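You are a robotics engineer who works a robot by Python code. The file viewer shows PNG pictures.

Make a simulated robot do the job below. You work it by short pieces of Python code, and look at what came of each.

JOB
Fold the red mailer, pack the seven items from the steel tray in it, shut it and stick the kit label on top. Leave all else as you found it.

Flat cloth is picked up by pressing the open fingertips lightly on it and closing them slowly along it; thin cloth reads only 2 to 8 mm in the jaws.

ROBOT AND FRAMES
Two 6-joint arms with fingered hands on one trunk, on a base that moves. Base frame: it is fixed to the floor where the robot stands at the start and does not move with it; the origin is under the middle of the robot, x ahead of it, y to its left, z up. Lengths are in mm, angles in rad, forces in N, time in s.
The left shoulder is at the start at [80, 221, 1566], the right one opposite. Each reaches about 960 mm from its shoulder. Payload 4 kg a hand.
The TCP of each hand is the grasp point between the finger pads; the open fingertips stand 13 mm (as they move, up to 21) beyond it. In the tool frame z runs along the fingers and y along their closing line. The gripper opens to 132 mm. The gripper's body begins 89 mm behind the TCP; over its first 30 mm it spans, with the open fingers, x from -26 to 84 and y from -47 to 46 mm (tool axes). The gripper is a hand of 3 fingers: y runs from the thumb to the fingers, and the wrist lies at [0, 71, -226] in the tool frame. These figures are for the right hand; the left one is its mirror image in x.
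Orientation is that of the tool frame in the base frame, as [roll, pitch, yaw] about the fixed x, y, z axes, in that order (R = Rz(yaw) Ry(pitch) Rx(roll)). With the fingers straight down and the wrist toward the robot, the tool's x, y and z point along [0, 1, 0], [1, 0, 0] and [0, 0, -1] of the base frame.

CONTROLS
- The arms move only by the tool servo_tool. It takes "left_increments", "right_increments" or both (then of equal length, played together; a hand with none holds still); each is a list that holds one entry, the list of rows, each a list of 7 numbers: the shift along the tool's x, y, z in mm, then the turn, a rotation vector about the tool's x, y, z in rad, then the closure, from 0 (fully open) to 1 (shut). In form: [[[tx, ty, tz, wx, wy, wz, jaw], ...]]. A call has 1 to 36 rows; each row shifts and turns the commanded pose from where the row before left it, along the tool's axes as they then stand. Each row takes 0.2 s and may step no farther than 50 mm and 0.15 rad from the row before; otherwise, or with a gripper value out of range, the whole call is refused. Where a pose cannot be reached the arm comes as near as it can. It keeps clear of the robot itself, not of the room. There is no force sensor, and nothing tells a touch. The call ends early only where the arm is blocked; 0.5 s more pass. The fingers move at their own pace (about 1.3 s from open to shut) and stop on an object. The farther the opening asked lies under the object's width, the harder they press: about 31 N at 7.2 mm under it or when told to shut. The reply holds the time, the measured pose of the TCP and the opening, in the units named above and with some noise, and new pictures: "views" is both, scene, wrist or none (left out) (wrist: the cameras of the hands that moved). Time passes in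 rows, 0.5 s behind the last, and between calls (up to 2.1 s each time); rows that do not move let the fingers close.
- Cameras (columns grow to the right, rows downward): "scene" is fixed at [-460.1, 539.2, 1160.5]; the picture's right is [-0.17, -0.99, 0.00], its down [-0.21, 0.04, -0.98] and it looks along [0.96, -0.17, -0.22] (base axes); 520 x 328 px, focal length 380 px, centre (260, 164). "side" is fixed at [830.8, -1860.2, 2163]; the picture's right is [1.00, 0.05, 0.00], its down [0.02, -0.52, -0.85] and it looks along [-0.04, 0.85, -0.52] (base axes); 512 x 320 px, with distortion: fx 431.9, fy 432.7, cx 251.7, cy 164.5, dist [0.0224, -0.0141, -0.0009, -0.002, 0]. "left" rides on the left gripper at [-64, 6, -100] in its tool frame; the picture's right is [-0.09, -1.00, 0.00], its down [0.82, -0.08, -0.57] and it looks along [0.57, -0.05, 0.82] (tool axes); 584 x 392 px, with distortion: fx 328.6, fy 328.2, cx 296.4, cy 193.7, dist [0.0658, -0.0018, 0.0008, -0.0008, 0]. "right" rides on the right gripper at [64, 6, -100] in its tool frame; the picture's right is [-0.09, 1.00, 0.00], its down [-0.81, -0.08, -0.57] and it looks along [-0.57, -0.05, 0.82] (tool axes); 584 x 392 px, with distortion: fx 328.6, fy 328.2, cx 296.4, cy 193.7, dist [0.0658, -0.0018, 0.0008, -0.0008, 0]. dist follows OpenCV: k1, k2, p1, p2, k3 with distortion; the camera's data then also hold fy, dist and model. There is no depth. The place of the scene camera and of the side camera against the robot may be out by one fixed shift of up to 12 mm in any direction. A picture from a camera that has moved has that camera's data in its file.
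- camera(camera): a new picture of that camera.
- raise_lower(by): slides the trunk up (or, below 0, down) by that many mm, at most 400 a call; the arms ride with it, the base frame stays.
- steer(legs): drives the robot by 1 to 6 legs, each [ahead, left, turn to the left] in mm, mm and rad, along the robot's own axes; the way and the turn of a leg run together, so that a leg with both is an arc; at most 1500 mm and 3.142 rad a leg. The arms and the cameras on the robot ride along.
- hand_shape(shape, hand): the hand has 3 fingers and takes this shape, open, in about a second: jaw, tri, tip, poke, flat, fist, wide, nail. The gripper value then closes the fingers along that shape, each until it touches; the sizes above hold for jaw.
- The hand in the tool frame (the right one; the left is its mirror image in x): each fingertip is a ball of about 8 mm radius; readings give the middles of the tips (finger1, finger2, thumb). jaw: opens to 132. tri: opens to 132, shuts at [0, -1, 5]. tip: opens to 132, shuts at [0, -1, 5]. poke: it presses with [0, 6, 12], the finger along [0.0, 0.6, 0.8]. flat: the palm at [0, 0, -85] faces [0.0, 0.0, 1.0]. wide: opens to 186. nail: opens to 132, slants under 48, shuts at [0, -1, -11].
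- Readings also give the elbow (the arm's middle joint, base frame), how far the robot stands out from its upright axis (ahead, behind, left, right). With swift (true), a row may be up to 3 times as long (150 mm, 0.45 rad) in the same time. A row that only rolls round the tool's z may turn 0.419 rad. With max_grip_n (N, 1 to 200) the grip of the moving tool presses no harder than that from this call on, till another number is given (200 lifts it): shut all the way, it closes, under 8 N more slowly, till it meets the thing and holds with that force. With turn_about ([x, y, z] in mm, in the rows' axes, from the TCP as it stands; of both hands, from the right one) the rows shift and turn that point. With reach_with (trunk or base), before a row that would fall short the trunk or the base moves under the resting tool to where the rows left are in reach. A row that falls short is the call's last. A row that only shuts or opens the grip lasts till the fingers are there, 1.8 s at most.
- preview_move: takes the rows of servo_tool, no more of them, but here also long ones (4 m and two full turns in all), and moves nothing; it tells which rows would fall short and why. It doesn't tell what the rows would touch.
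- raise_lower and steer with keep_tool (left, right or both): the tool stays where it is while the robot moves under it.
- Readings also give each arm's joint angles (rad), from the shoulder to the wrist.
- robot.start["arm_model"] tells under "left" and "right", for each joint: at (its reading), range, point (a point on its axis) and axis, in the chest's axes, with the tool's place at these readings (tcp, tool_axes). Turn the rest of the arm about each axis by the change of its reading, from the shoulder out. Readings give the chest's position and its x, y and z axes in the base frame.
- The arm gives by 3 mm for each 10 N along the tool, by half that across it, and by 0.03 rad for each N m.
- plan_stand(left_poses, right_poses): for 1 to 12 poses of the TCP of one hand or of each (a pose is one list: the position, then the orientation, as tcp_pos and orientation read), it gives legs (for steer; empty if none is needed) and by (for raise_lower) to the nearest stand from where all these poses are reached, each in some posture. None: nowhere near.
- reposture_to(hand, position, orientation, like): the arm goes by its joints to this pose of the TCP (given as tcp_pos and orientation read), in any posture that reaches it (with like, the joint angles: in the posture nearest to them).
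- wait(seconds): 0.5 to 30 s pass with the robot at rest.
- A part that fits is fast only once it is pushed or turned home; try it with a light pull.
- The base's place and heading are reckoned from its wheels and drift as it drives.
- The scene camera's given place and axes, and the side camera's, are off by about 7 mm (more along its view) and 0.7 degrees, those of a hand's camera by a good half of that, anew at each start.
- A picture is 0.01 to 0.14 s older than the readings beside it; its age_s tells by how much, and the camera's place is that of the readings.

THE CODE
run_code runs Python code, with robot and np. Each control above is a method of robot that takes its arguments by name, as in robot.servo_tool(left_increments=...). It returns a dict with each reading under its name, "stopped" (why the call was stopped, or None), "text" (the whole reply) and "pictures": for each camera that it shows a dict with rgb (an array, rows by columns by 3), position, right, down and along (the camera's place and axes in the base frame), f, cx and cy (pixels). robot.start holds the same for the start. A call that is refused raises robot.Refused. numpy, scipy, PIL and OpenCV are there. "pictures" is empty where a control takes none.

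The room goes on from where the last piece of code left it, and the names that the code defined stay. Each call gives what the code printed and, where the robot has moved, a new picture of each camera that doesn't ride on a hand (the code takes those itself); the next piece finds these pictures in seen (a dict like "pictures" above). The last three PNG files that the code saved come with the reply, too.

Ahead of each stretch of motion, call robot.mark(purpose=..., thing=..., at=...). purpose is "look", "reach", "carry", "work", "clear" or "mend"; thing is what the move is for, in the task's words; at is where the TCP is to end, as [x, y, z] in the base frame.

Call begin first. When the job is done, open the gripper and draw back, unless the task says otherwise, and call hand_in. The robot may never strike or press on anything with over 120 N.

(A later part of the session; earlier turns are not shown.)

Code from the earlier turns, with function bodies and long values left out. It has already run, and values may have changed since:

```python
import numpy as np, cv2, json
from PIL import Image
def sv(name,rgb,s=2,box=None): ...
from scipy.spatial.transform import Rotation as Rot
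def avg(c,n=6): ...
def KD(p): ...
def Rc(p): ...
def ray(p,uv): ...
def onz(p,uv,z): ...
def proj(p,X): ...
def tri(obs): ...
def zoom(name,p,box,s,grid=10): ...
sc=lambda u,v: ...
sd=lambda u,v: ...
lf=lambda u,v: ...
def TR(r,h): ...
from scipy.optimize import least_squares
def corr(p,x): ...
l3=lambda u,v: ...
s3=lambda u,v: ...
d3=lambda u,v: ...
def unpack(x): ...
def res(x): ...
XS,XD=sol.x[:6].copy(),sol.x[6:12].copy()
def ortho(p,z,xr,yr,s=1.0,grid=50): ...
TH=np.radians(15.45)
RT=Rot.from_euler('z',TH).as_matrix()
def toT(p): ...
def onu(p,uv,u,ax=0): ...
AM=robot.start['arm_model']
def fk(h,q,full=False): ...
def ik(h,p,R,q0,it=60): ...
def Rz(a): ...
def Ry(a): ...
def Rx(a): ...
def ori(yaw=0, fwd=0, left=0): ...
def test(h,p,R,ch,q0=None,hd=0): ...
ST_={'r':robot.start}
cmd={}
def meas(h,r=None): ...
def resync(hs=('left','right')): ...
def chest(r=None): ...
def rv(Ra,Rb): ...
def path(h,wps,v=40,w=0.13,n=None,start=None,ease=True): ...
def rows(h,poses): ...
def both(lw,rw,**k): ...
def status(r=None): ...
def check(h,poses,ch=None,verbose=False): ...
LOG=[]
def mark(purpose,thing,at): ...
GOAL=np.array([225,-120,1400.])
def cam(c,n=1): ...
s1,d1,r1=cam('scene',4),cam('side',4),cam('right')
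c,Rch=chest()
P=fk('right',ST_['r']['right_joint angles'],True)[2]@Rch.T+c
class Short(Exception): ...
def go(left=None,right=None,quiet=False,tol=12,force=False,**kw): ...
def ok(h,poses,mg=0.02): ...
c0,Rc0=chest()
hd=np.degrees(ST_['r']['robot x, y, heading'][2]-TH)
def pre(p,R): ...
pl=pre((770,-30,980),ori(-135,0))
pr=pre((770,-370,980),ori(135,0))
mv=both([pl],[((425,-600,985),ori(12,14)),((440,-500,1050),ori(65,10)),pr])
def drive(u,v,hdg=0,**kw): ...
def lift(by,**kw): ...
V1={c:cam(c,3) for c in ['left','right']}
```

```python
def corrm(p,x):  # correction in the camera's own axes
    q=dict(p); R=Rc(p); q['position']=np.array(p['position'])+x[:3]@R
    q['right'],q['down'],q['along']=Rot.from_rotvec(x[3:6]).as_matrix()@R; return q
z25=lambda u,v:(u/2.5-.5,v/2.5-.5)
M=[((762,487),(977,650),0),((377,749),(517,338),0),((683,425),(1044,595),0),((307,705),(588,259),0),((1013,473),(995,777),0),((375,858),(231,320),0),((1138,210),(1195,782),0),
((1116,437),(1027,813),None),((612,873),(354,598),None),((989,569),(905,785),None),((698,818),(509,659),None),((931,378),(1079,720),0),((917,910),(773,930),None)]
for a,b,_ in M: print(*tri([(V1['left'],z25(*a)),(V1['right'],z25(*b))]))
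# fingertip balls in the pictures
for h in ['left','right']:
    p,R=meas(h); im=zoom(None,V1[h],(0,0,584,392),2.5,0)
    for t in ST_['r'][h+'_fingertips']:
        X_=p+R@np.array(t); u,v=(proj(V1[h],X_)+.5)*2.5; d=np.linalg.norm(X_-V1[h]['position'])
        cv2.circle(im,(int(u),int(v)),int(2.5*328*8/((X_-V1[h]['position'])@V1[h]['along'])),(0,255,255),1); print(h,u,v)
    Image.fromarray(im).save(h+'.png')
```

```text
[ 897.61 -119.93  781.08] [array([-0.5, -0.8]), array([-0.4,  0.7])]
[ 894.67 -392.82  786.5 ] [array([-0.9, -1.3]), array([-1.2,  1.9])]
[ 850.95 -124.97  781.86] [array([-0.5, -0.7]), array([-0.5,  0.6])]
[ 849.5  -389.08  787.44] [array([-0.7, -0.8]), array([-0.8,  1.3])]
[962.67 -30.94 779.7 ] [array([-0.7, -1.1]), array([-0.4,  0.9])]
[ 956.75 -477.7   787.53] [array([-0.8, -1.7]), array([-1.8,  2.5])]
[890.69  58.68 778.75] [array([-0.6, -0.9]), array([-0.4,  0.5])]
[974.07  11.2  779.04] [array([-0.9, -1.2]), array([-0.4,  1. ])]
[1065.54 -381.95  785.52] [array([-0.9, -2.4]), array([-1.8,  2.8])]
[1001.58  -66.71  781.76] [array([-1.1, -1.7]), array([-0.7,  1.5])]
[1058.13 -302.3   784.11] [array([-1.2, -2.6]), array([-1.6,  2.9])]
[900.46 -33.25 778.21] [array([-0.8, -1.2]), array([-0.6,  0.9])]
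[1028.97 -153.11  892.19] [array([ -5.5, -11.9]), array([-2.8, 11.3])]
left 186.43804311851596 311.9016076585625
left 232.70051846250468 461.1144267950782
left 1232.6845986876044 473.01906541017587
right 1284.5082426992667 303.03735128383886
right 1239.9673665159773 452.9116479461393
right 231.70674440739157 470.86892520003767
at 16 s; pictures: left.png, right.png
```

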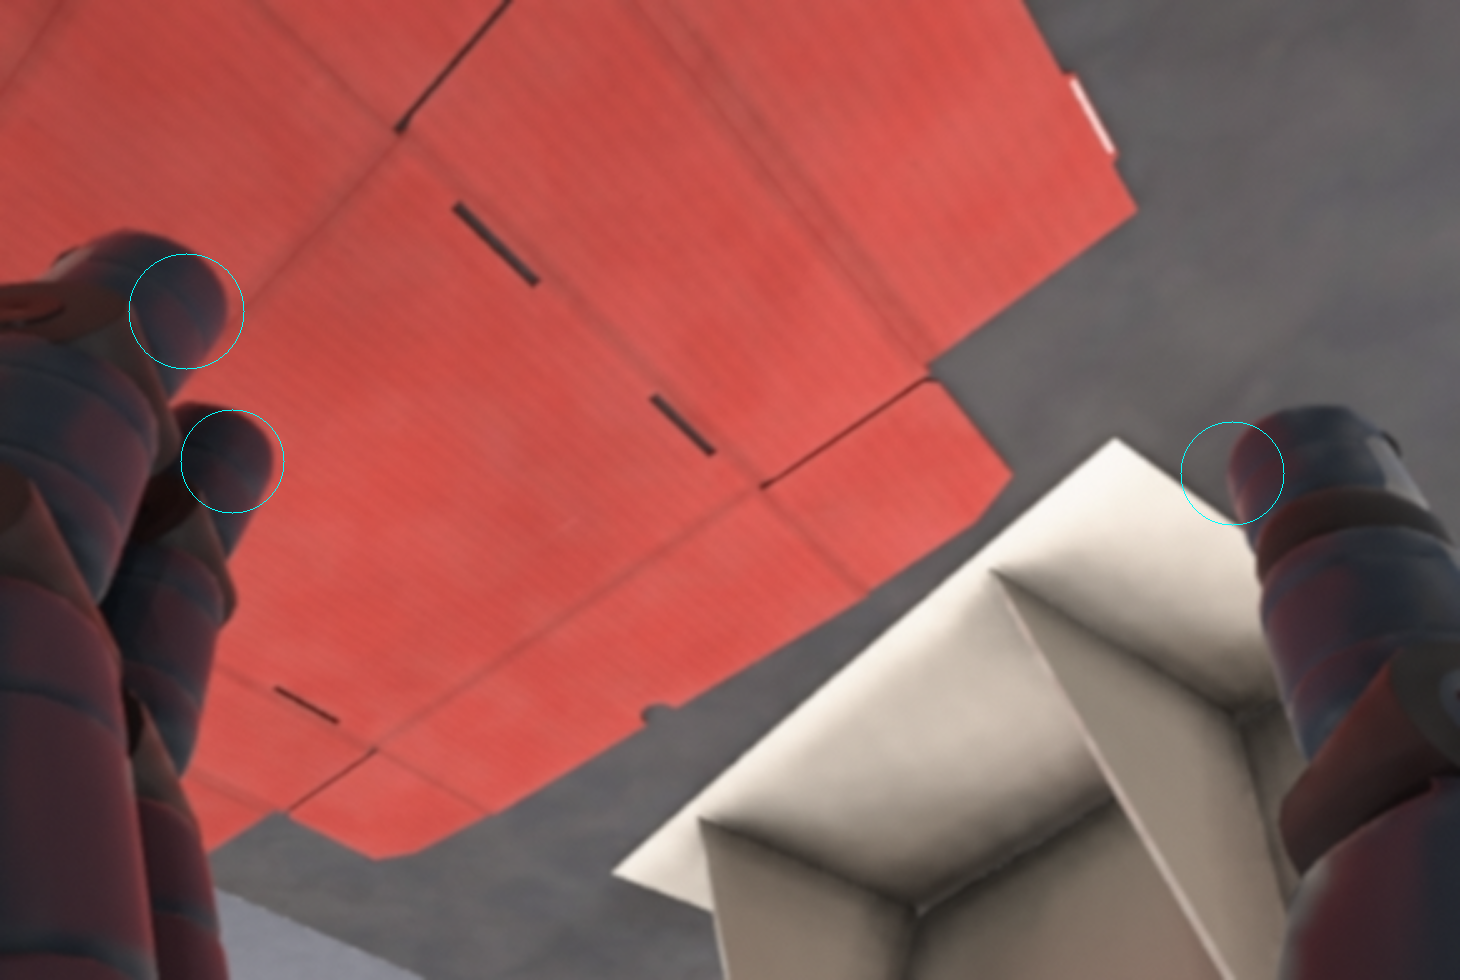

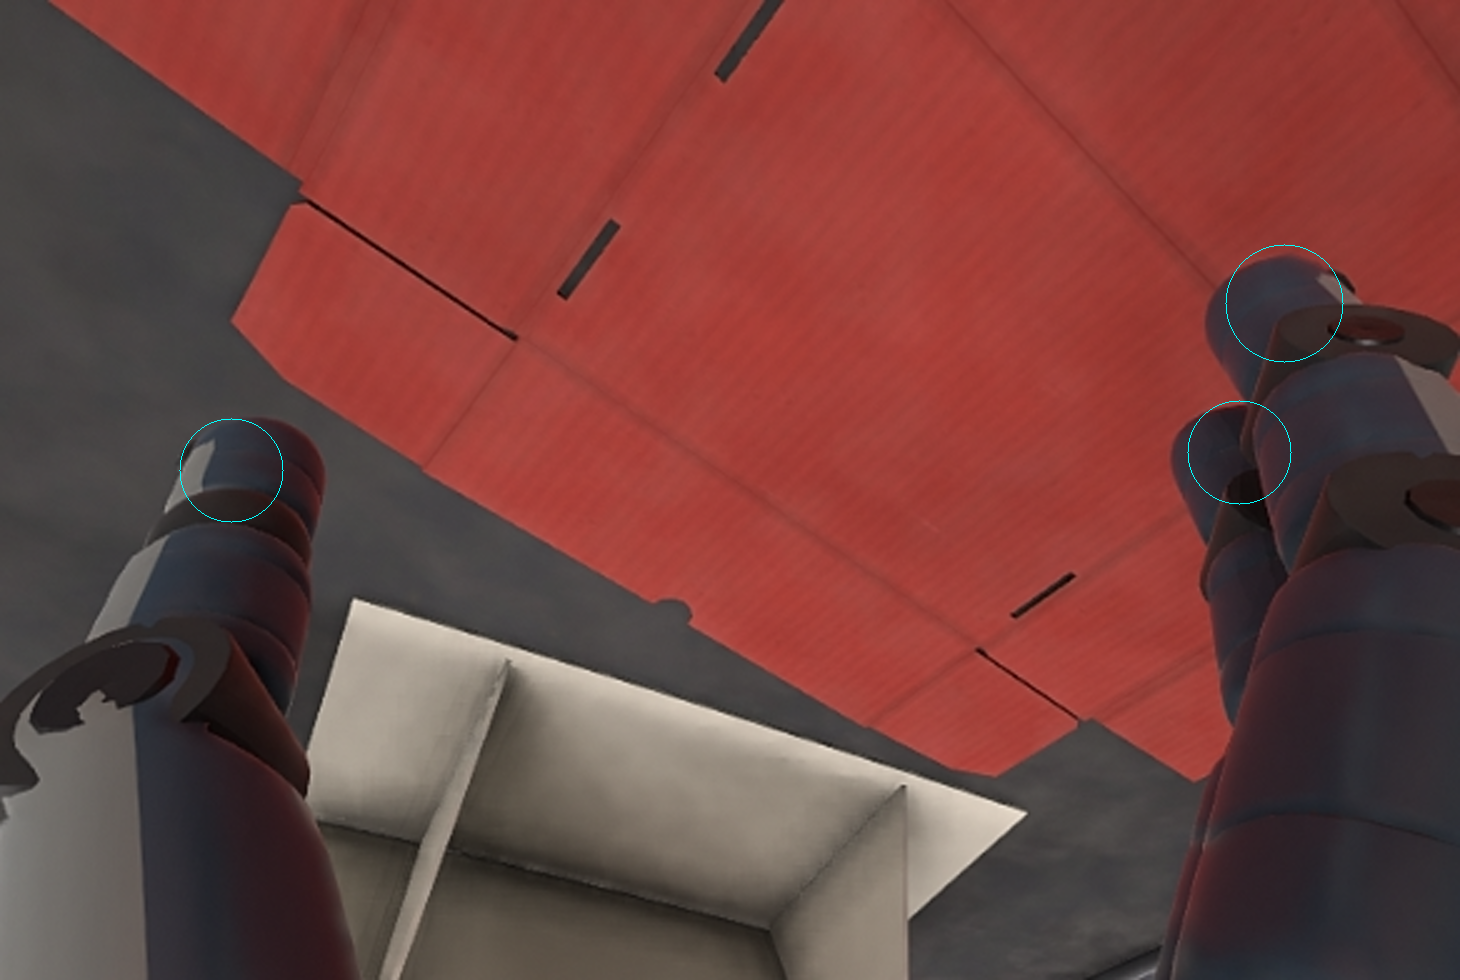

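```python
SIL={'right':{2:[(325,470),(315,443),(290,423),(255,418)],0:[(1205,325),(1212,297),(1240,268),(1285,256)],1:[(1171,455),(1180,430),(1205,412),(1230,406)]},
'left':{2:[(1228,465),(1240,435),(1275,412),(1320,405)],0:[(228,305),(218,272),(185,245),(135,229)],1:[(273,460),(262,430),(230,410),(195,403)]}}
TIP1={h:[meas(h)[0]+meas(h)[1]@np.array(t) for t in ST_['r'][h+'_fingertips']] for h in ['left','right']}
# make tips consistent with the camera reading: use nominal mount
def tool_from_cam(h,p):
    s=-1 if h=='left' else 1
    Rm=np.array([[-0.09,s*1.0,0],[-s*0.815,-0.076,-0.573],[-s*0.571,-0.053,0.819]]); U,_,Vt=np.linalg.svd(Rm); Rm=U@Vt
    return Rm
for h in ['left','right']:
    p,R=meas(h); print(h,R.T@(V1[h]['position']-p),(Rc(V1[h])@R).round(3).tolist())
M=M[:-1]
def res1(x):
    Cc={'left':corrm(V1['left'],x[:6]),'right':corrm(V1['right'],x[6:12])}; zt,rb=x[12],x[13]; Xs=x[14:].reshape(-1,3); r=[]
    for (a,b,dz),Xi in zip(M,Xs):
        r+=list((proj(Cc['left'],Xi)-z25(*a))/0.6)+list((proj(Cc['right'],Xi)-z25(*b))/0.6)
        if dz is not None: r.append((Xi[2]-zt)/0.5)
    for h in SIL:
        for k,ps in SIL[h].items():
            for uv in ps:
                d=ray(Cc[h],z25(*uv)); r.append((np.linalg.norm(np.cross(TIP1[h][k]-Cc[h]['position'],d))-rb)/0.7)
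    for k in (0,6): r+=list(x[k:k+3]/[3,3,6])+list(x[k+3:k+6]/0.007)
    r.append((rb-8)/0.5)
    return np.array(r)
x0=np.r_[np.zeros(12),782,8,np.ravel([tri([(V1['left'],z25(*a)),(V1['right'],z25(*b))])[0] for a,b,_ in M])]
sol=least_squares(res1,x0,x_scale=np.r_[np.tile([1,1,1,.001,.001,.001],2),np.ones(len(x0)-12)])
print(sol.cost,sol.x[:12].reshape(2,6)*[1,1,1,1000,1000,1000],sol.x[12:14]); print(sol.x[14:].reshape(-1,3))
J=sol.jac; print('sd',np.sqrt(np.diag(np.linalg.inv(J.T@J)))[:14]*np.r_[np.tile([1,1,1,1000,1000,1000],2),1,1])
XM={'left':sol.x[:6].copy(),'right':sol.x[6:12].copy()}; ZT=sol.x[12]
def cam(c,n=2):
    p=avg(c,n)
    if c=='scene': p=corr(p,XS)
    elif c=='side': p=corr(p,XD)
    else:
        raw=toT(p); p=corrm(raw,XM[c]); p['raw']=raw; return p
    return toT(p)
for h in XM: Image.fromarray(ortho(corrm(V1[h],XM[h]),ZT,(620,1020),(-600,100),2.4,50)).save(h+'.png')
```

```text
left [-63.81   4.82 -99.58] [[-0.092, -0.996, 0.0], [0.814, -0.076, -0.575], [0.573, -0.053, 0.818]]
right [ 62.58   6.72 -99.36] [[-0.092, 0.996, -0.001], [-0.815, -0.076, -0.575], [-0.572, -0.052, 0.818]]
8.402036827212566 [[-2.04 -0.23 10.15  3.08  2.34 -5.9 ]
 [-0.73 -0.12 -5.15 -0.41  7.4   2.61]] [781.95   7.96]
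[[ 897.43 -122.96  781.92]
 [ 896.96 -396.93  781.87]
 [ 851.48 -127.42  782.07]
 [ 851.57 -392.95  781.95]
 [ 960.88  -36.57  781.97]
 [ 960.64 -484.7   782.01]
 [ 889.73   50.6   782.15]
 [ 971.67    4.23  782.03]
 [1067.48 -386.64  783.57]
 [ 999.86  -71.8   783.56]
 [1058.86 -306.19  783.05]
 [ 899.36  -38.48  781.64]]
sd [0.7  0.63 0.82 3.29 3.58 2.77 0.74 0.67 0.91 3.45 3.76 2.69 1.77 0.39]
at 16 s; pictures: left.png, right.png
```

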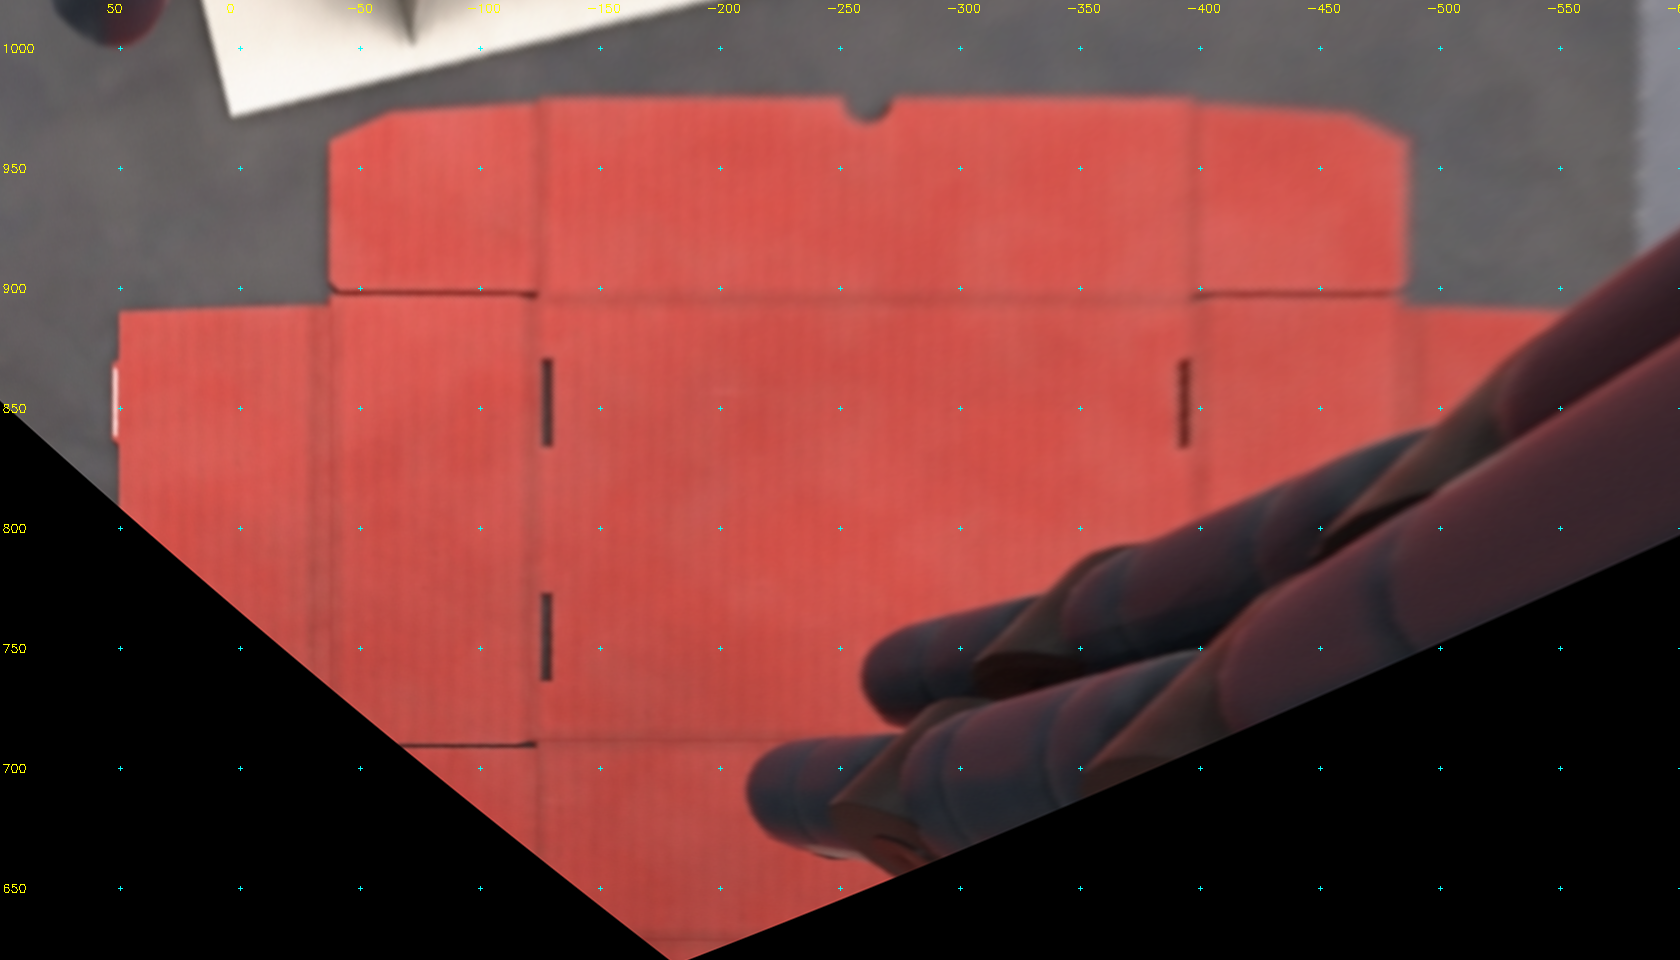

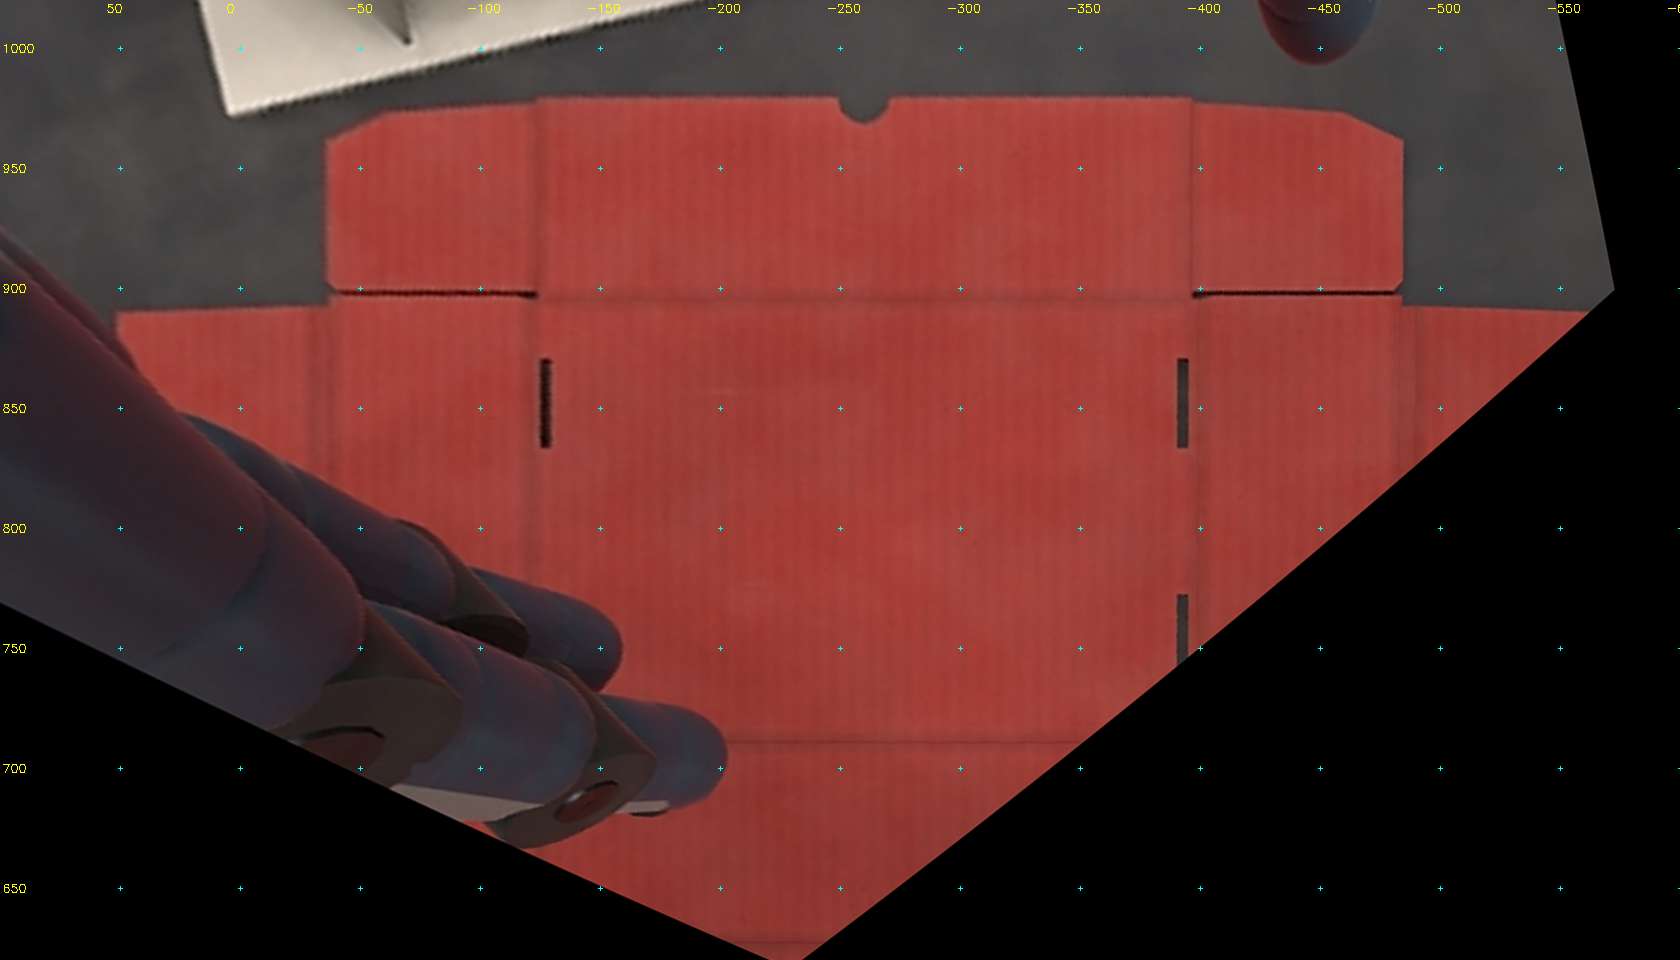

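```python
BC=np.array([803.3,-260.2,780.5]); BA=0.0
def B(x,y,z): return BC+Rz(BA)@np.array([x,y,z],float)
def shape(h,s):
    r=robot.hand_shape(shape=s,hand=h); ST_['r']=r; cmd[h][2]=0.0; print(s,r[h+'_fingertips'],r[h+'_finger_gap']); return r
def tipsT(h):
    p,R=meas(h); return np.array([p+R@np.array(t) for t in ST_['r'][h+'_fingertips']])
mark('reach','red mailer',B(-10,70,10))
shape('right','nail')
RH=ori(-135)@Ry(-25)@Rx(0)
print(RH@[0,71,-226], RH@[-11.6,47,10],RH@[0,-48,10])
RH=ori(-135)@Ry(25); print(RH@[0,71,-226], RH@[-11.6,47,10],RH@[0,-48,10])
```

```text
nail [[12.1, 73.8, 5.2], [-11.6, 74.3, 5.4], [-0.4, -75.3, 4.7]] 131.5
[  17.33 -117.74  204.83] [-43.66 -22.81  -4.16] [30.95 36.93 -9.06]
[-117.74   17.33  204.83] [-37.68 -28.79 -13.97] [36.93 30.95 -9.06]
at 17 s; pictures: scene, side
```

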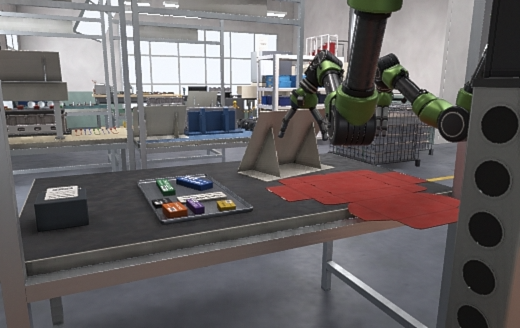

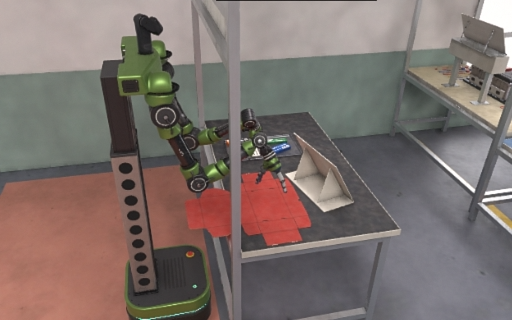

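```python
RH=ori(-135)@Ry(25)@Rx(-3.3)
mv=both([(B(-10,60,45),RH,0.4)],[(B(110,-90,60),ori(155),0.7)])
check('left',mv['left']); check('right',mv['right'])
go(**mv)
for h in ['left','right']: print(ST_['r'][h+'_fingertips'],tipsT(h))
V={c:cam(c) for c in ['left','right']}
sv('a.png',V['left']['rgb'],2.5); sv('b.png',V['right']['rgb'],2.5)
```

```text
left 7 rows; ik miss 0.0 limit margin 0.27 max dq 0.13 post axis dist 373 q end [-0.62  0.22  0.    1.43 -0.62 -1.19 -1.48] elb [ 406.   29. 1045.] wr [ 684. -172. 1033.]
right 7 rows; ik miss 0.0 limit margin 0.41 max dq 0.15 post axis dist 199 q end [-0.04  0.45  0.    1.18 -0.35 -1.02 -2.58] elb [ 506. -334. 1082.] wr [ 849. -320. 1066.]
{"left joints allow a turn about the tool's z of": [1.047, -4.887], "right joints allow a turn about the tool's z of": [1.571, -0.175]}
left [ 795.4 -202.3  826.5] err [ 2.1 -2.1  1. ] rot [-0.   0.2  0.1] gap 78.1 q [-0.63  0.22  0.    1.44 -0.62 -1.2  -1.48]
right [ 914.2 -350.9  837.8] err [ 0.9 -0.7 -2.7] rot [-0.1 -0.  -0.1] gap 39.4 q [-0.04  0.44  0.    1.2  -0.36 -1.03 -2.57]
t 19.4 chest [ 233.5 -122.4 1402. ] stopped None
[[-11.9, 47.0, 5.5], [11.6, 47.4, 5.9], [-0.8, -48.0, 3.8]] [[ 755.29 -229.03  819.1 ]
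 [ 770.24 -244.46  828.64]
 [ 830.52 -169.95  820.09]]
[[12.2, 27.2, -11.7], [-11.6, 27.6, -11.0], [-0.4, -28.9, -11.7]] [[ 884.44 -350.41  849.5 ]
 [ 894.19 -328.69  848.77]
 [ 940.58 -362.84  849.52]]
at 19 s; pictures: scene, side, a.png, b.png
```

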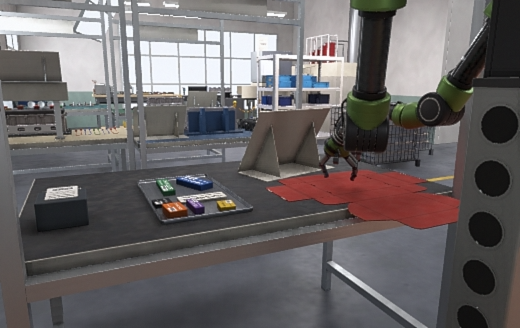

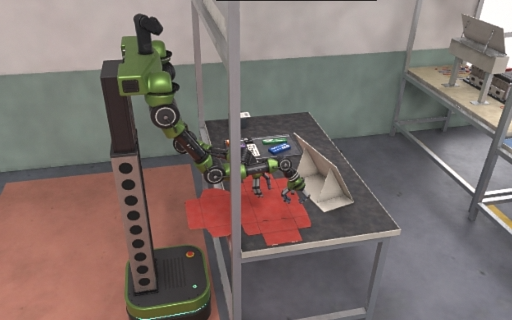

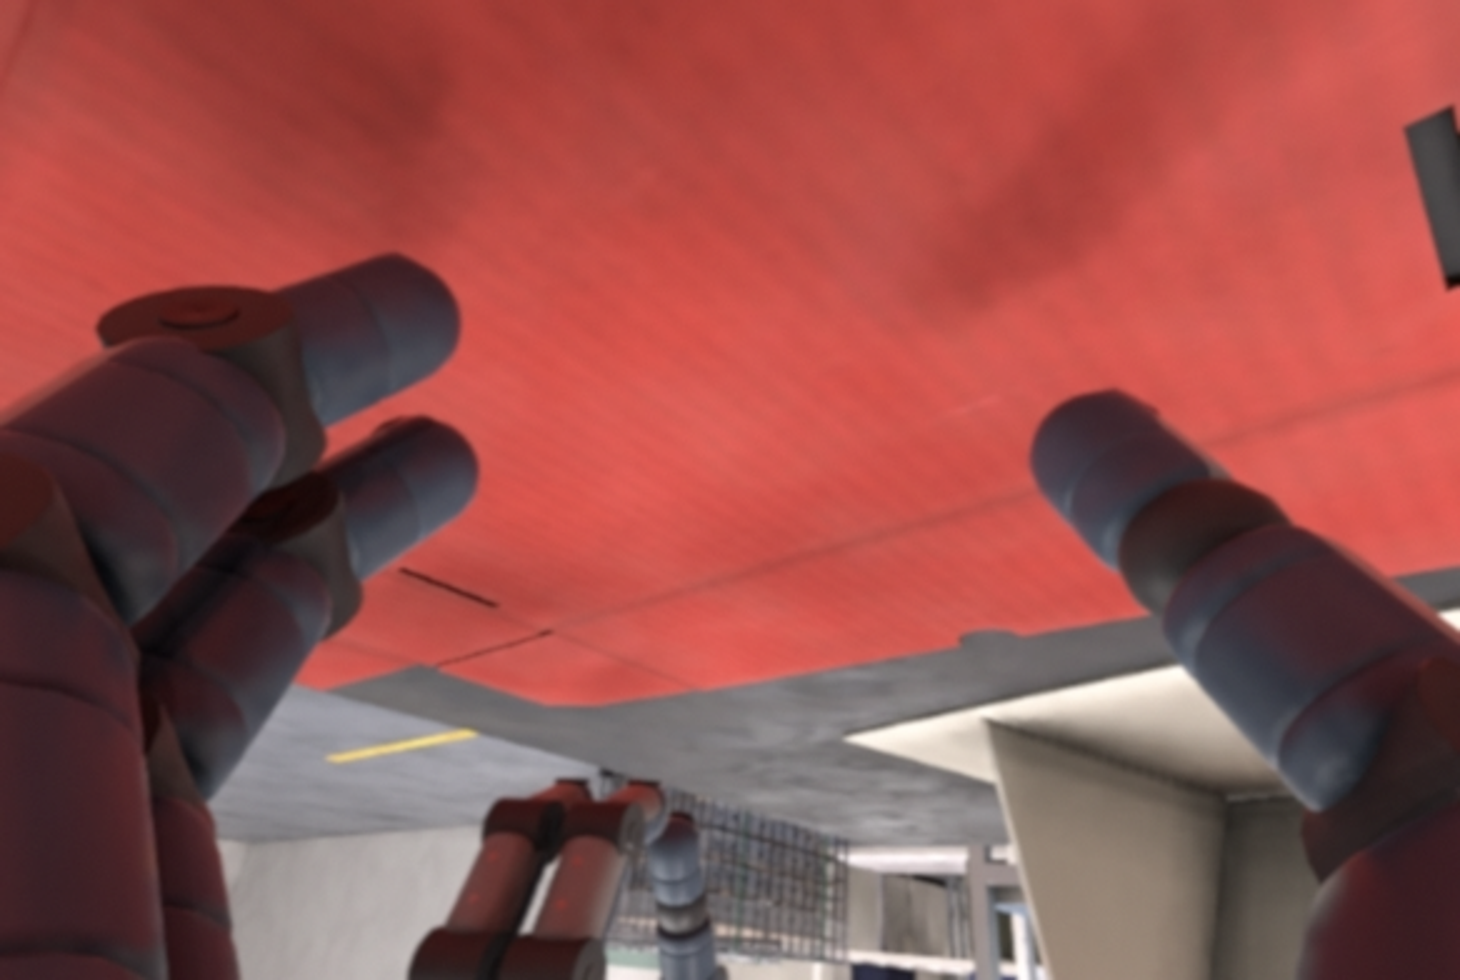

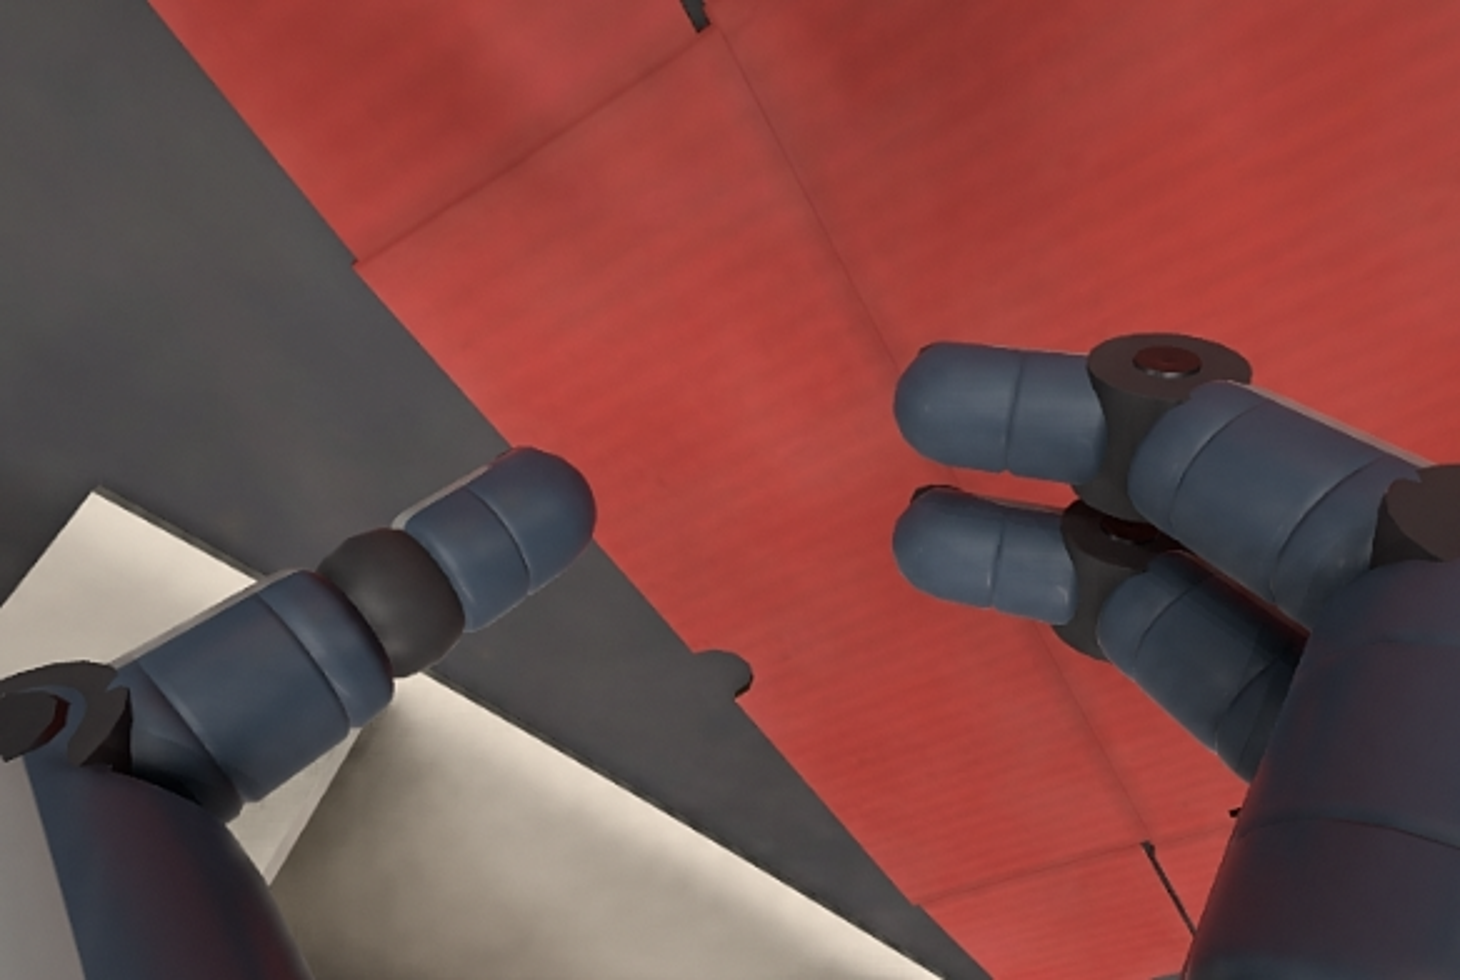

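```python
V={c:cam(c,8) for c in ['left','right']}
def gam(im,g=0.6): return (255*(im/255.)**g).astype(np.uint8)
def overlay(p,box,s,pts,g=0.6,r=8):
    im=gam(zoom(None,p,box,s),g)
    for X_ in pts:
        u,v=(proj(p,X_)+.5-box[:2])*s; cv2.circle(im,(int(u),int(v)),2,(0,255,255),-1)
        if r: cv2.circle(im,(int(u),int(v)),int(s*p['f']*r/((X_-p['position'])@p['along'])),(0,255,255),1)
    return im
Image.fromarray(overlay(V['left'],(180,295,300,385),12,tipsT('right'))).save('a.png')
Image.fromarray(overlay(V['right'],(140,110,470,280),5,tipsT('right'))).save('b.png')
Image.fromarray(overlay(V['left'],(60,70,500,250),3.5,tipsT('left'))).save('c.png')
```

```text
at 19 s; pictures: a.png, b.png, c.png
```

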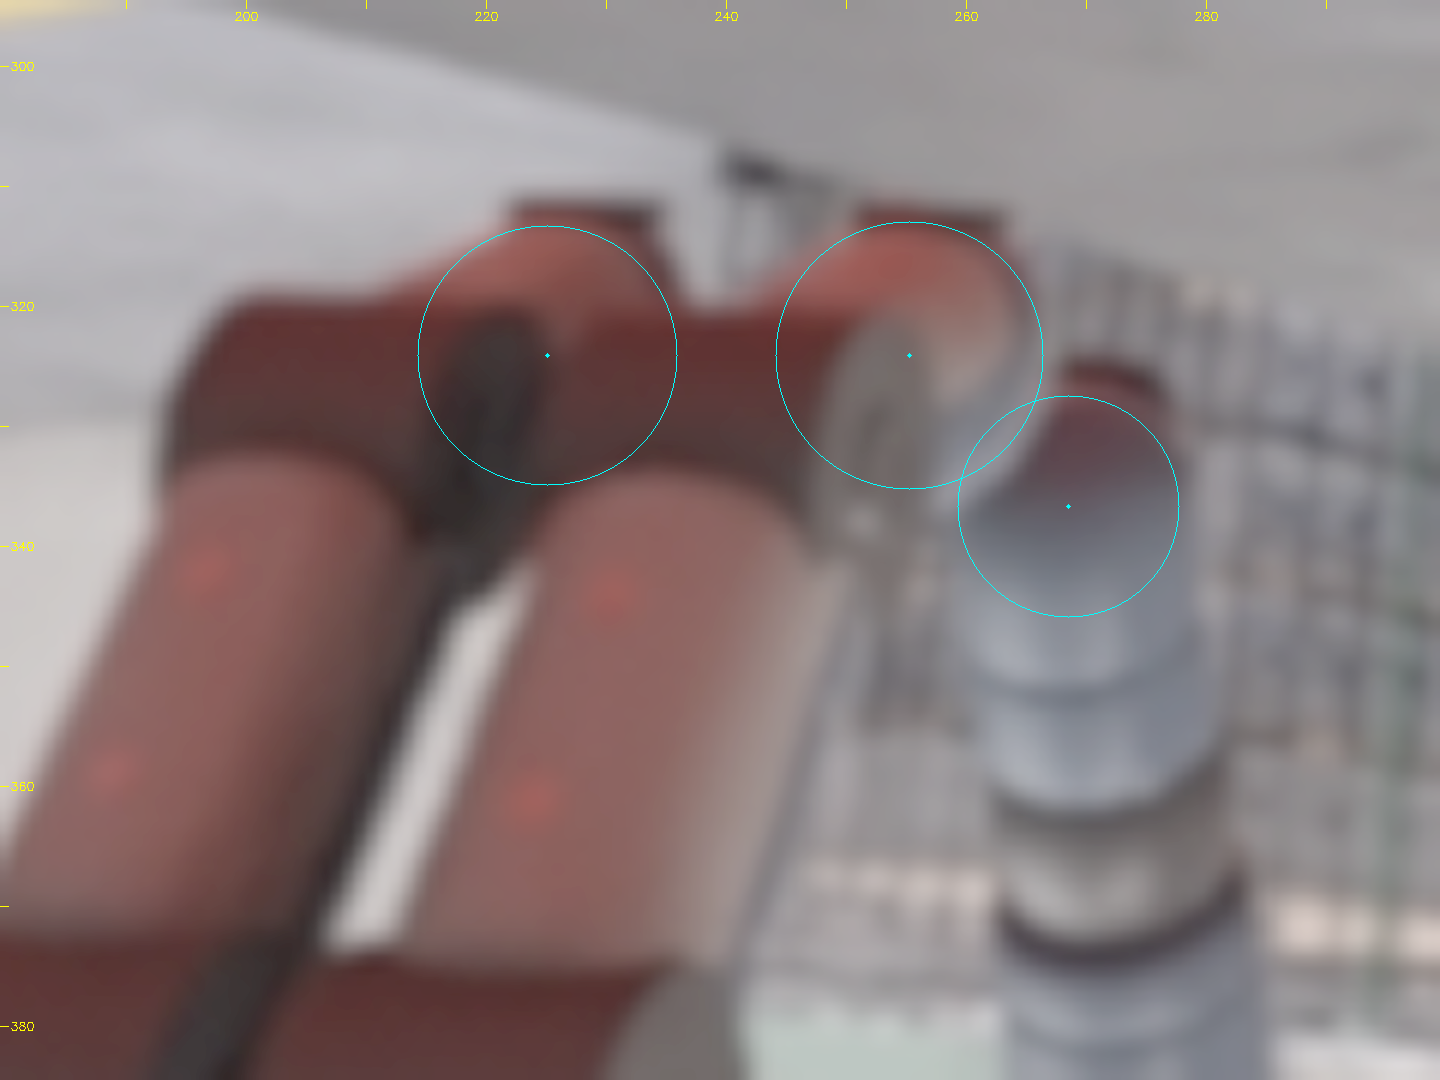

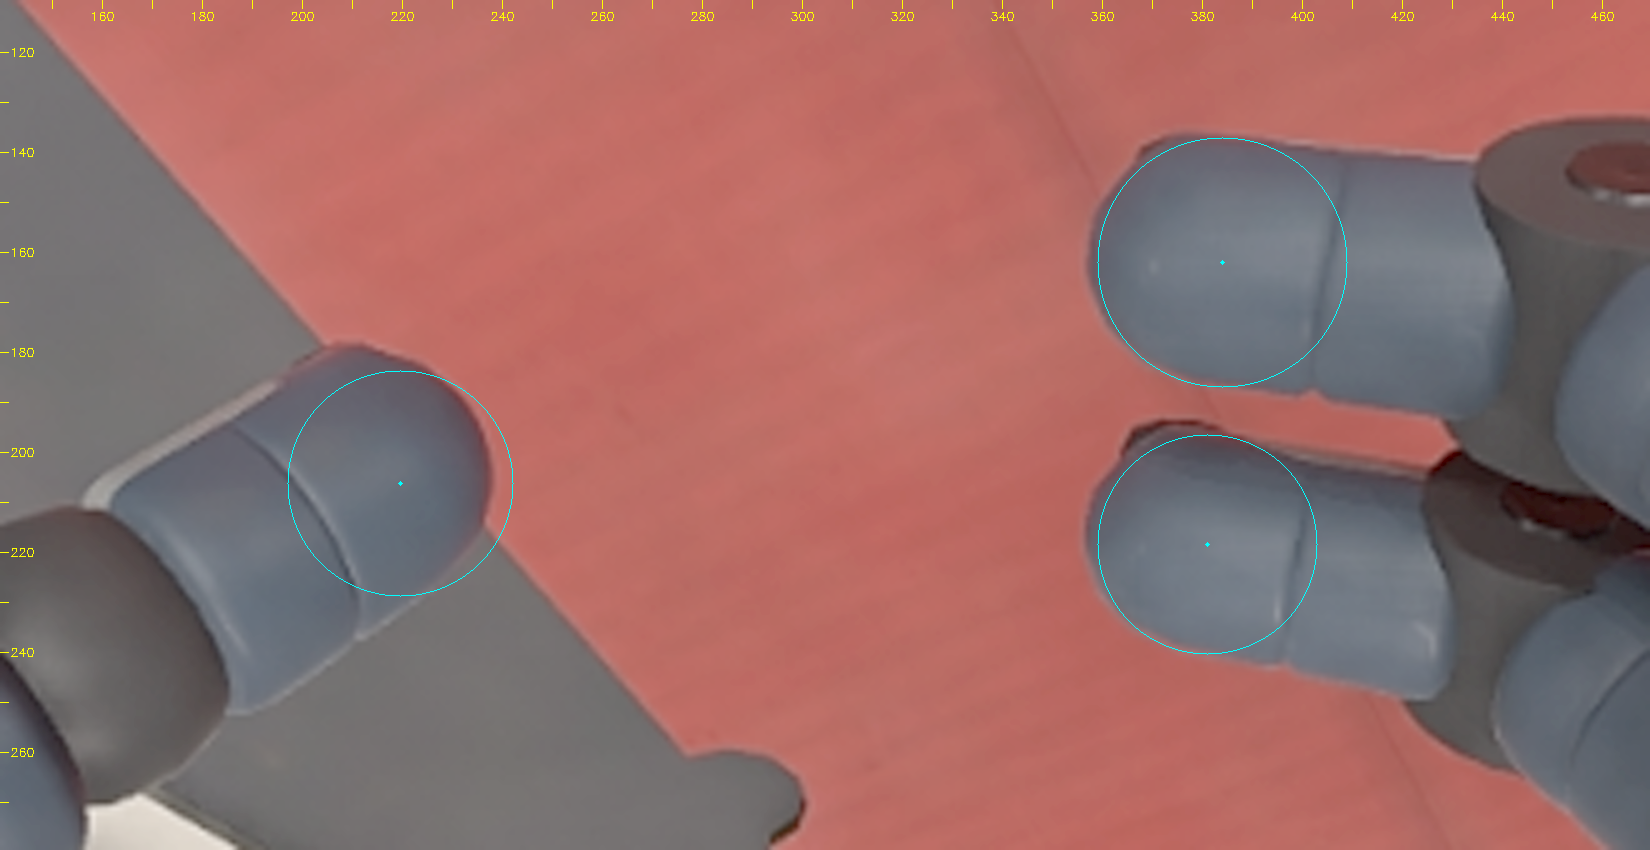

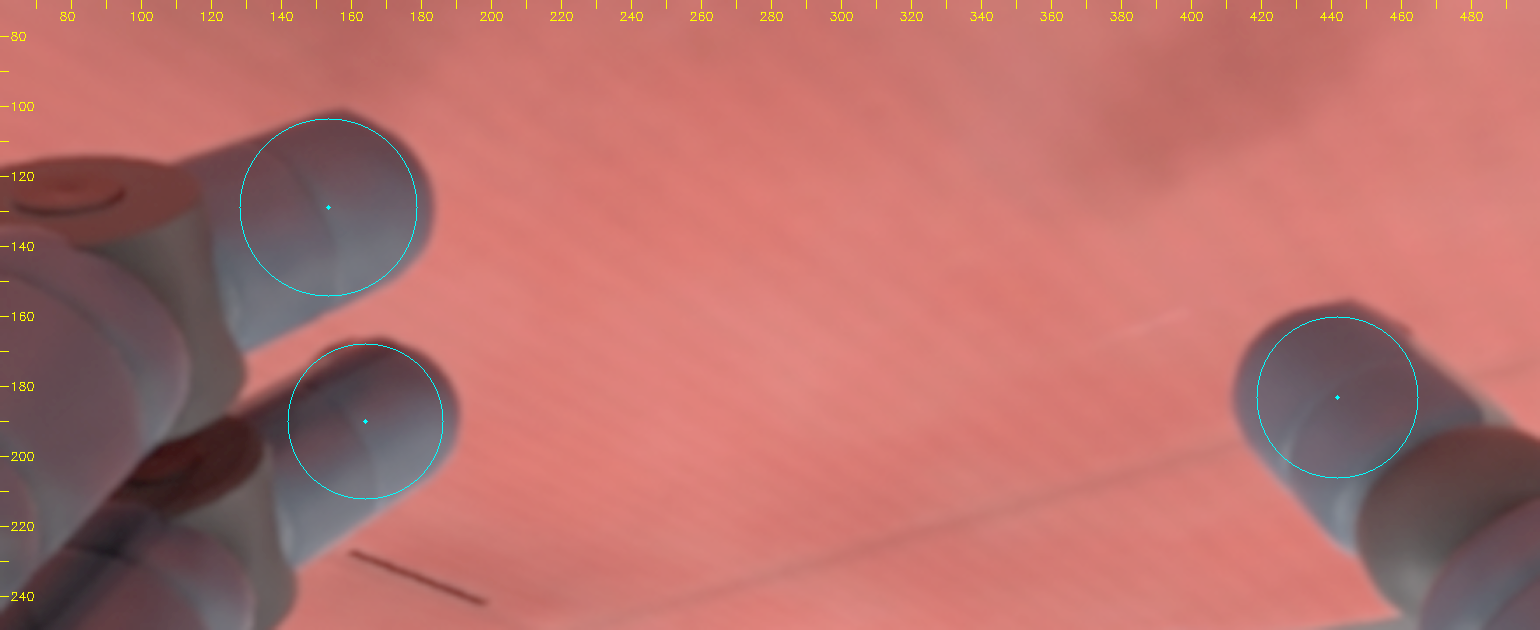

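```python
def mount(h):
    s=-1 if h=='left' else 1
    Rm=np.array([[-0.092,s*0.9958,0],[-s*0.8146,-0.0753,-0.575],[-s*0.5726,-0.0529,0.818]]); U,_,Vt=np.linalg.svd(Rm)
    return np.array([s*64,6,-100.]),U@Vt
def pose_from(h,raw):
    t,Rm=mount(h); R=Rc(raw).T@Rm; return raw['position']-R@t,R
for h in ['left','right']:
    for i in range(5):
        p,R=pose_from(h,toT(robot.camera(camera=h)['pictures'][h])); print(h,p.round(2),np.degrees(cmd[h][1]@rv(cmd[h][1],R)).round(2))
    print('meas',meas(h)[0],'cmd',cmd[h][0])
    c,Rch=chest(); print('fk',Rch@fk(h,ST_['r'][h+'_joint angles'])[0]+c)
```

```text
left [ 795.96 -201.84  825.27] [-0.02  0.17  0.16]
left [ 795.96 -201.84  825.27] [-0.02  0.17  0.16]
left [ 795.96 -201.84  825.27] [-0.02  0.17  0.16]
left [ 795.96 -201.84  825.27] [-0.02  0.17  0.16]
left [ 795.96 -201.84  825.27] [-0.02  0.17  0.16]
meas [ 795.45 -202.32  826.5 ] cmd [ 793.3 -200.2  825.5]
fk [ 790.31 -201.44  828.57]
right [ 914.96 -350.58  837.02] [-0.07  0.02 -0.24]
right [ 914.96 -350.58  837.02] [-0.07  0.02 -0.24]
right [ 914.96 -350.58  837.02] [-0.07  0.02 -0.24]
right [ 914.96 -350.58  837.02] [-0.07  0.02 -0.24]
right [ 914.96 -350.58  837.02] [-0.07  0.02 -0.24]
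meas [ 914.25 -350.94  837.8 ] cmd [ 913.3 -350.2  840.5]
fk [ 910.76 -350.65  841.67]
at 19 s; pictures: none, as the robot has not moved
```

```python
def pose(h):
    return pose_from(h,toT(robot.camera(camera=h)['pictures'][h]))
def sync(hs=('left','right')):
    for h in hs:
        p,R=pose(h); p2,R2=meas(h)
        cmd[h][0]=(p+p2)/2; cmd[h][1]=R@Rot.from_rotvec(rv(R,R2)/2).as_matrix()
sync()
p=cmd['left'][0].copy(); p[2]=795.0
go(left=path('left',[(p+[0,0,6],RH),(p,RH)],v=12))
print(ST_['r']['left_fingertips'],tipsT('left'),pose('left')[0])
```

```text
{"left joints allow a turn about the tool's z of": [1.047, -4.887]}
left [ 795.3 -202.6  800.2] err [-0.4 -0.5  5.2] rot [-0.3 -0.6 -0.3] gap 78.9 q [-0.63  0.22  0.    1.36 -0.64 -1.12 -1.43]
right [ 912.8 -350.3  840. ] err [-1.8  0.4  2.6] rot [ 0. -0.  0.] gap 40.5 q [-0.04  0.44  0.    1.2  -0.36 -1.03 -2.57]
t 20.6 chest [ 232.6 -122.5 1403.2] stopped None
[[-11.7, 48.0, 4.4], [11.6, 47.4, 5.9], [-0.8, -48.0, 3.8]] [[ 754.14 -229.48  793.5 ]
 [ 769.74 -244.53  802.19]
 [ 830.66 -170.49  794.11]] [ 794.6  -201.43  799.27]
at 21 s; pictures: scene, side
```

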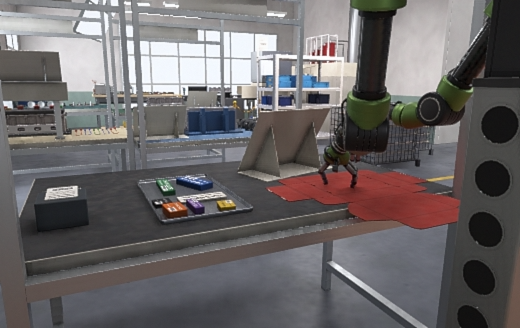

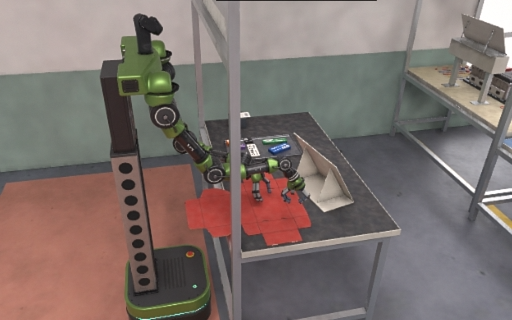

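```python
d=np.array([-60,70,0.])
mark('carry','red mailer',cmd['left'][0]+d)
pr=B(176-26,-60,45)+d
go(**both([(cmd['left'][0]+d+[0,0,1.5],)],[(pr,ori(160))],v=20))
BC=BC+d
def look(names=('left','right'),s=2.5,z=783,area=None):
    global V
    V={c:cam(c,2) for c in names}
    for c in names: sv(c+'.png',V[c]['rgb'],s)
    return V
look()
Image.fromarray(np.vstack([ortho(V[h],783,(660,960),(-520,140),2,50) for h in V])).save('o.png')
```

```text
{"left joints allow a turn about the tool's z of": [0.873, -5.061], "right joints allow a turn about the tool's z of": [1.571, -0.349]}
left [ 735.9 -132.4  800.1] err [ 0.2 -0.4  3.6] rot [-0.4 -0.5 -0.4] gap 77.6 q [-0.57 -0.03  0.    1.66 -0.6  -1.13 -1.52]
right [ 892.6 -249.9  826.8] err [-0.7  0.3  1.3] rot [ 0.2 -0.   0.1] gap 40.5 q [-0.23  0.4   0.    1.23 -0.41 -1.05 -2.47]
t 22.5 chest [ 233.6 -122.6 1401.7] stopped None
at 23 s; pictures: scene, side, left.png, right.png, o.png
```

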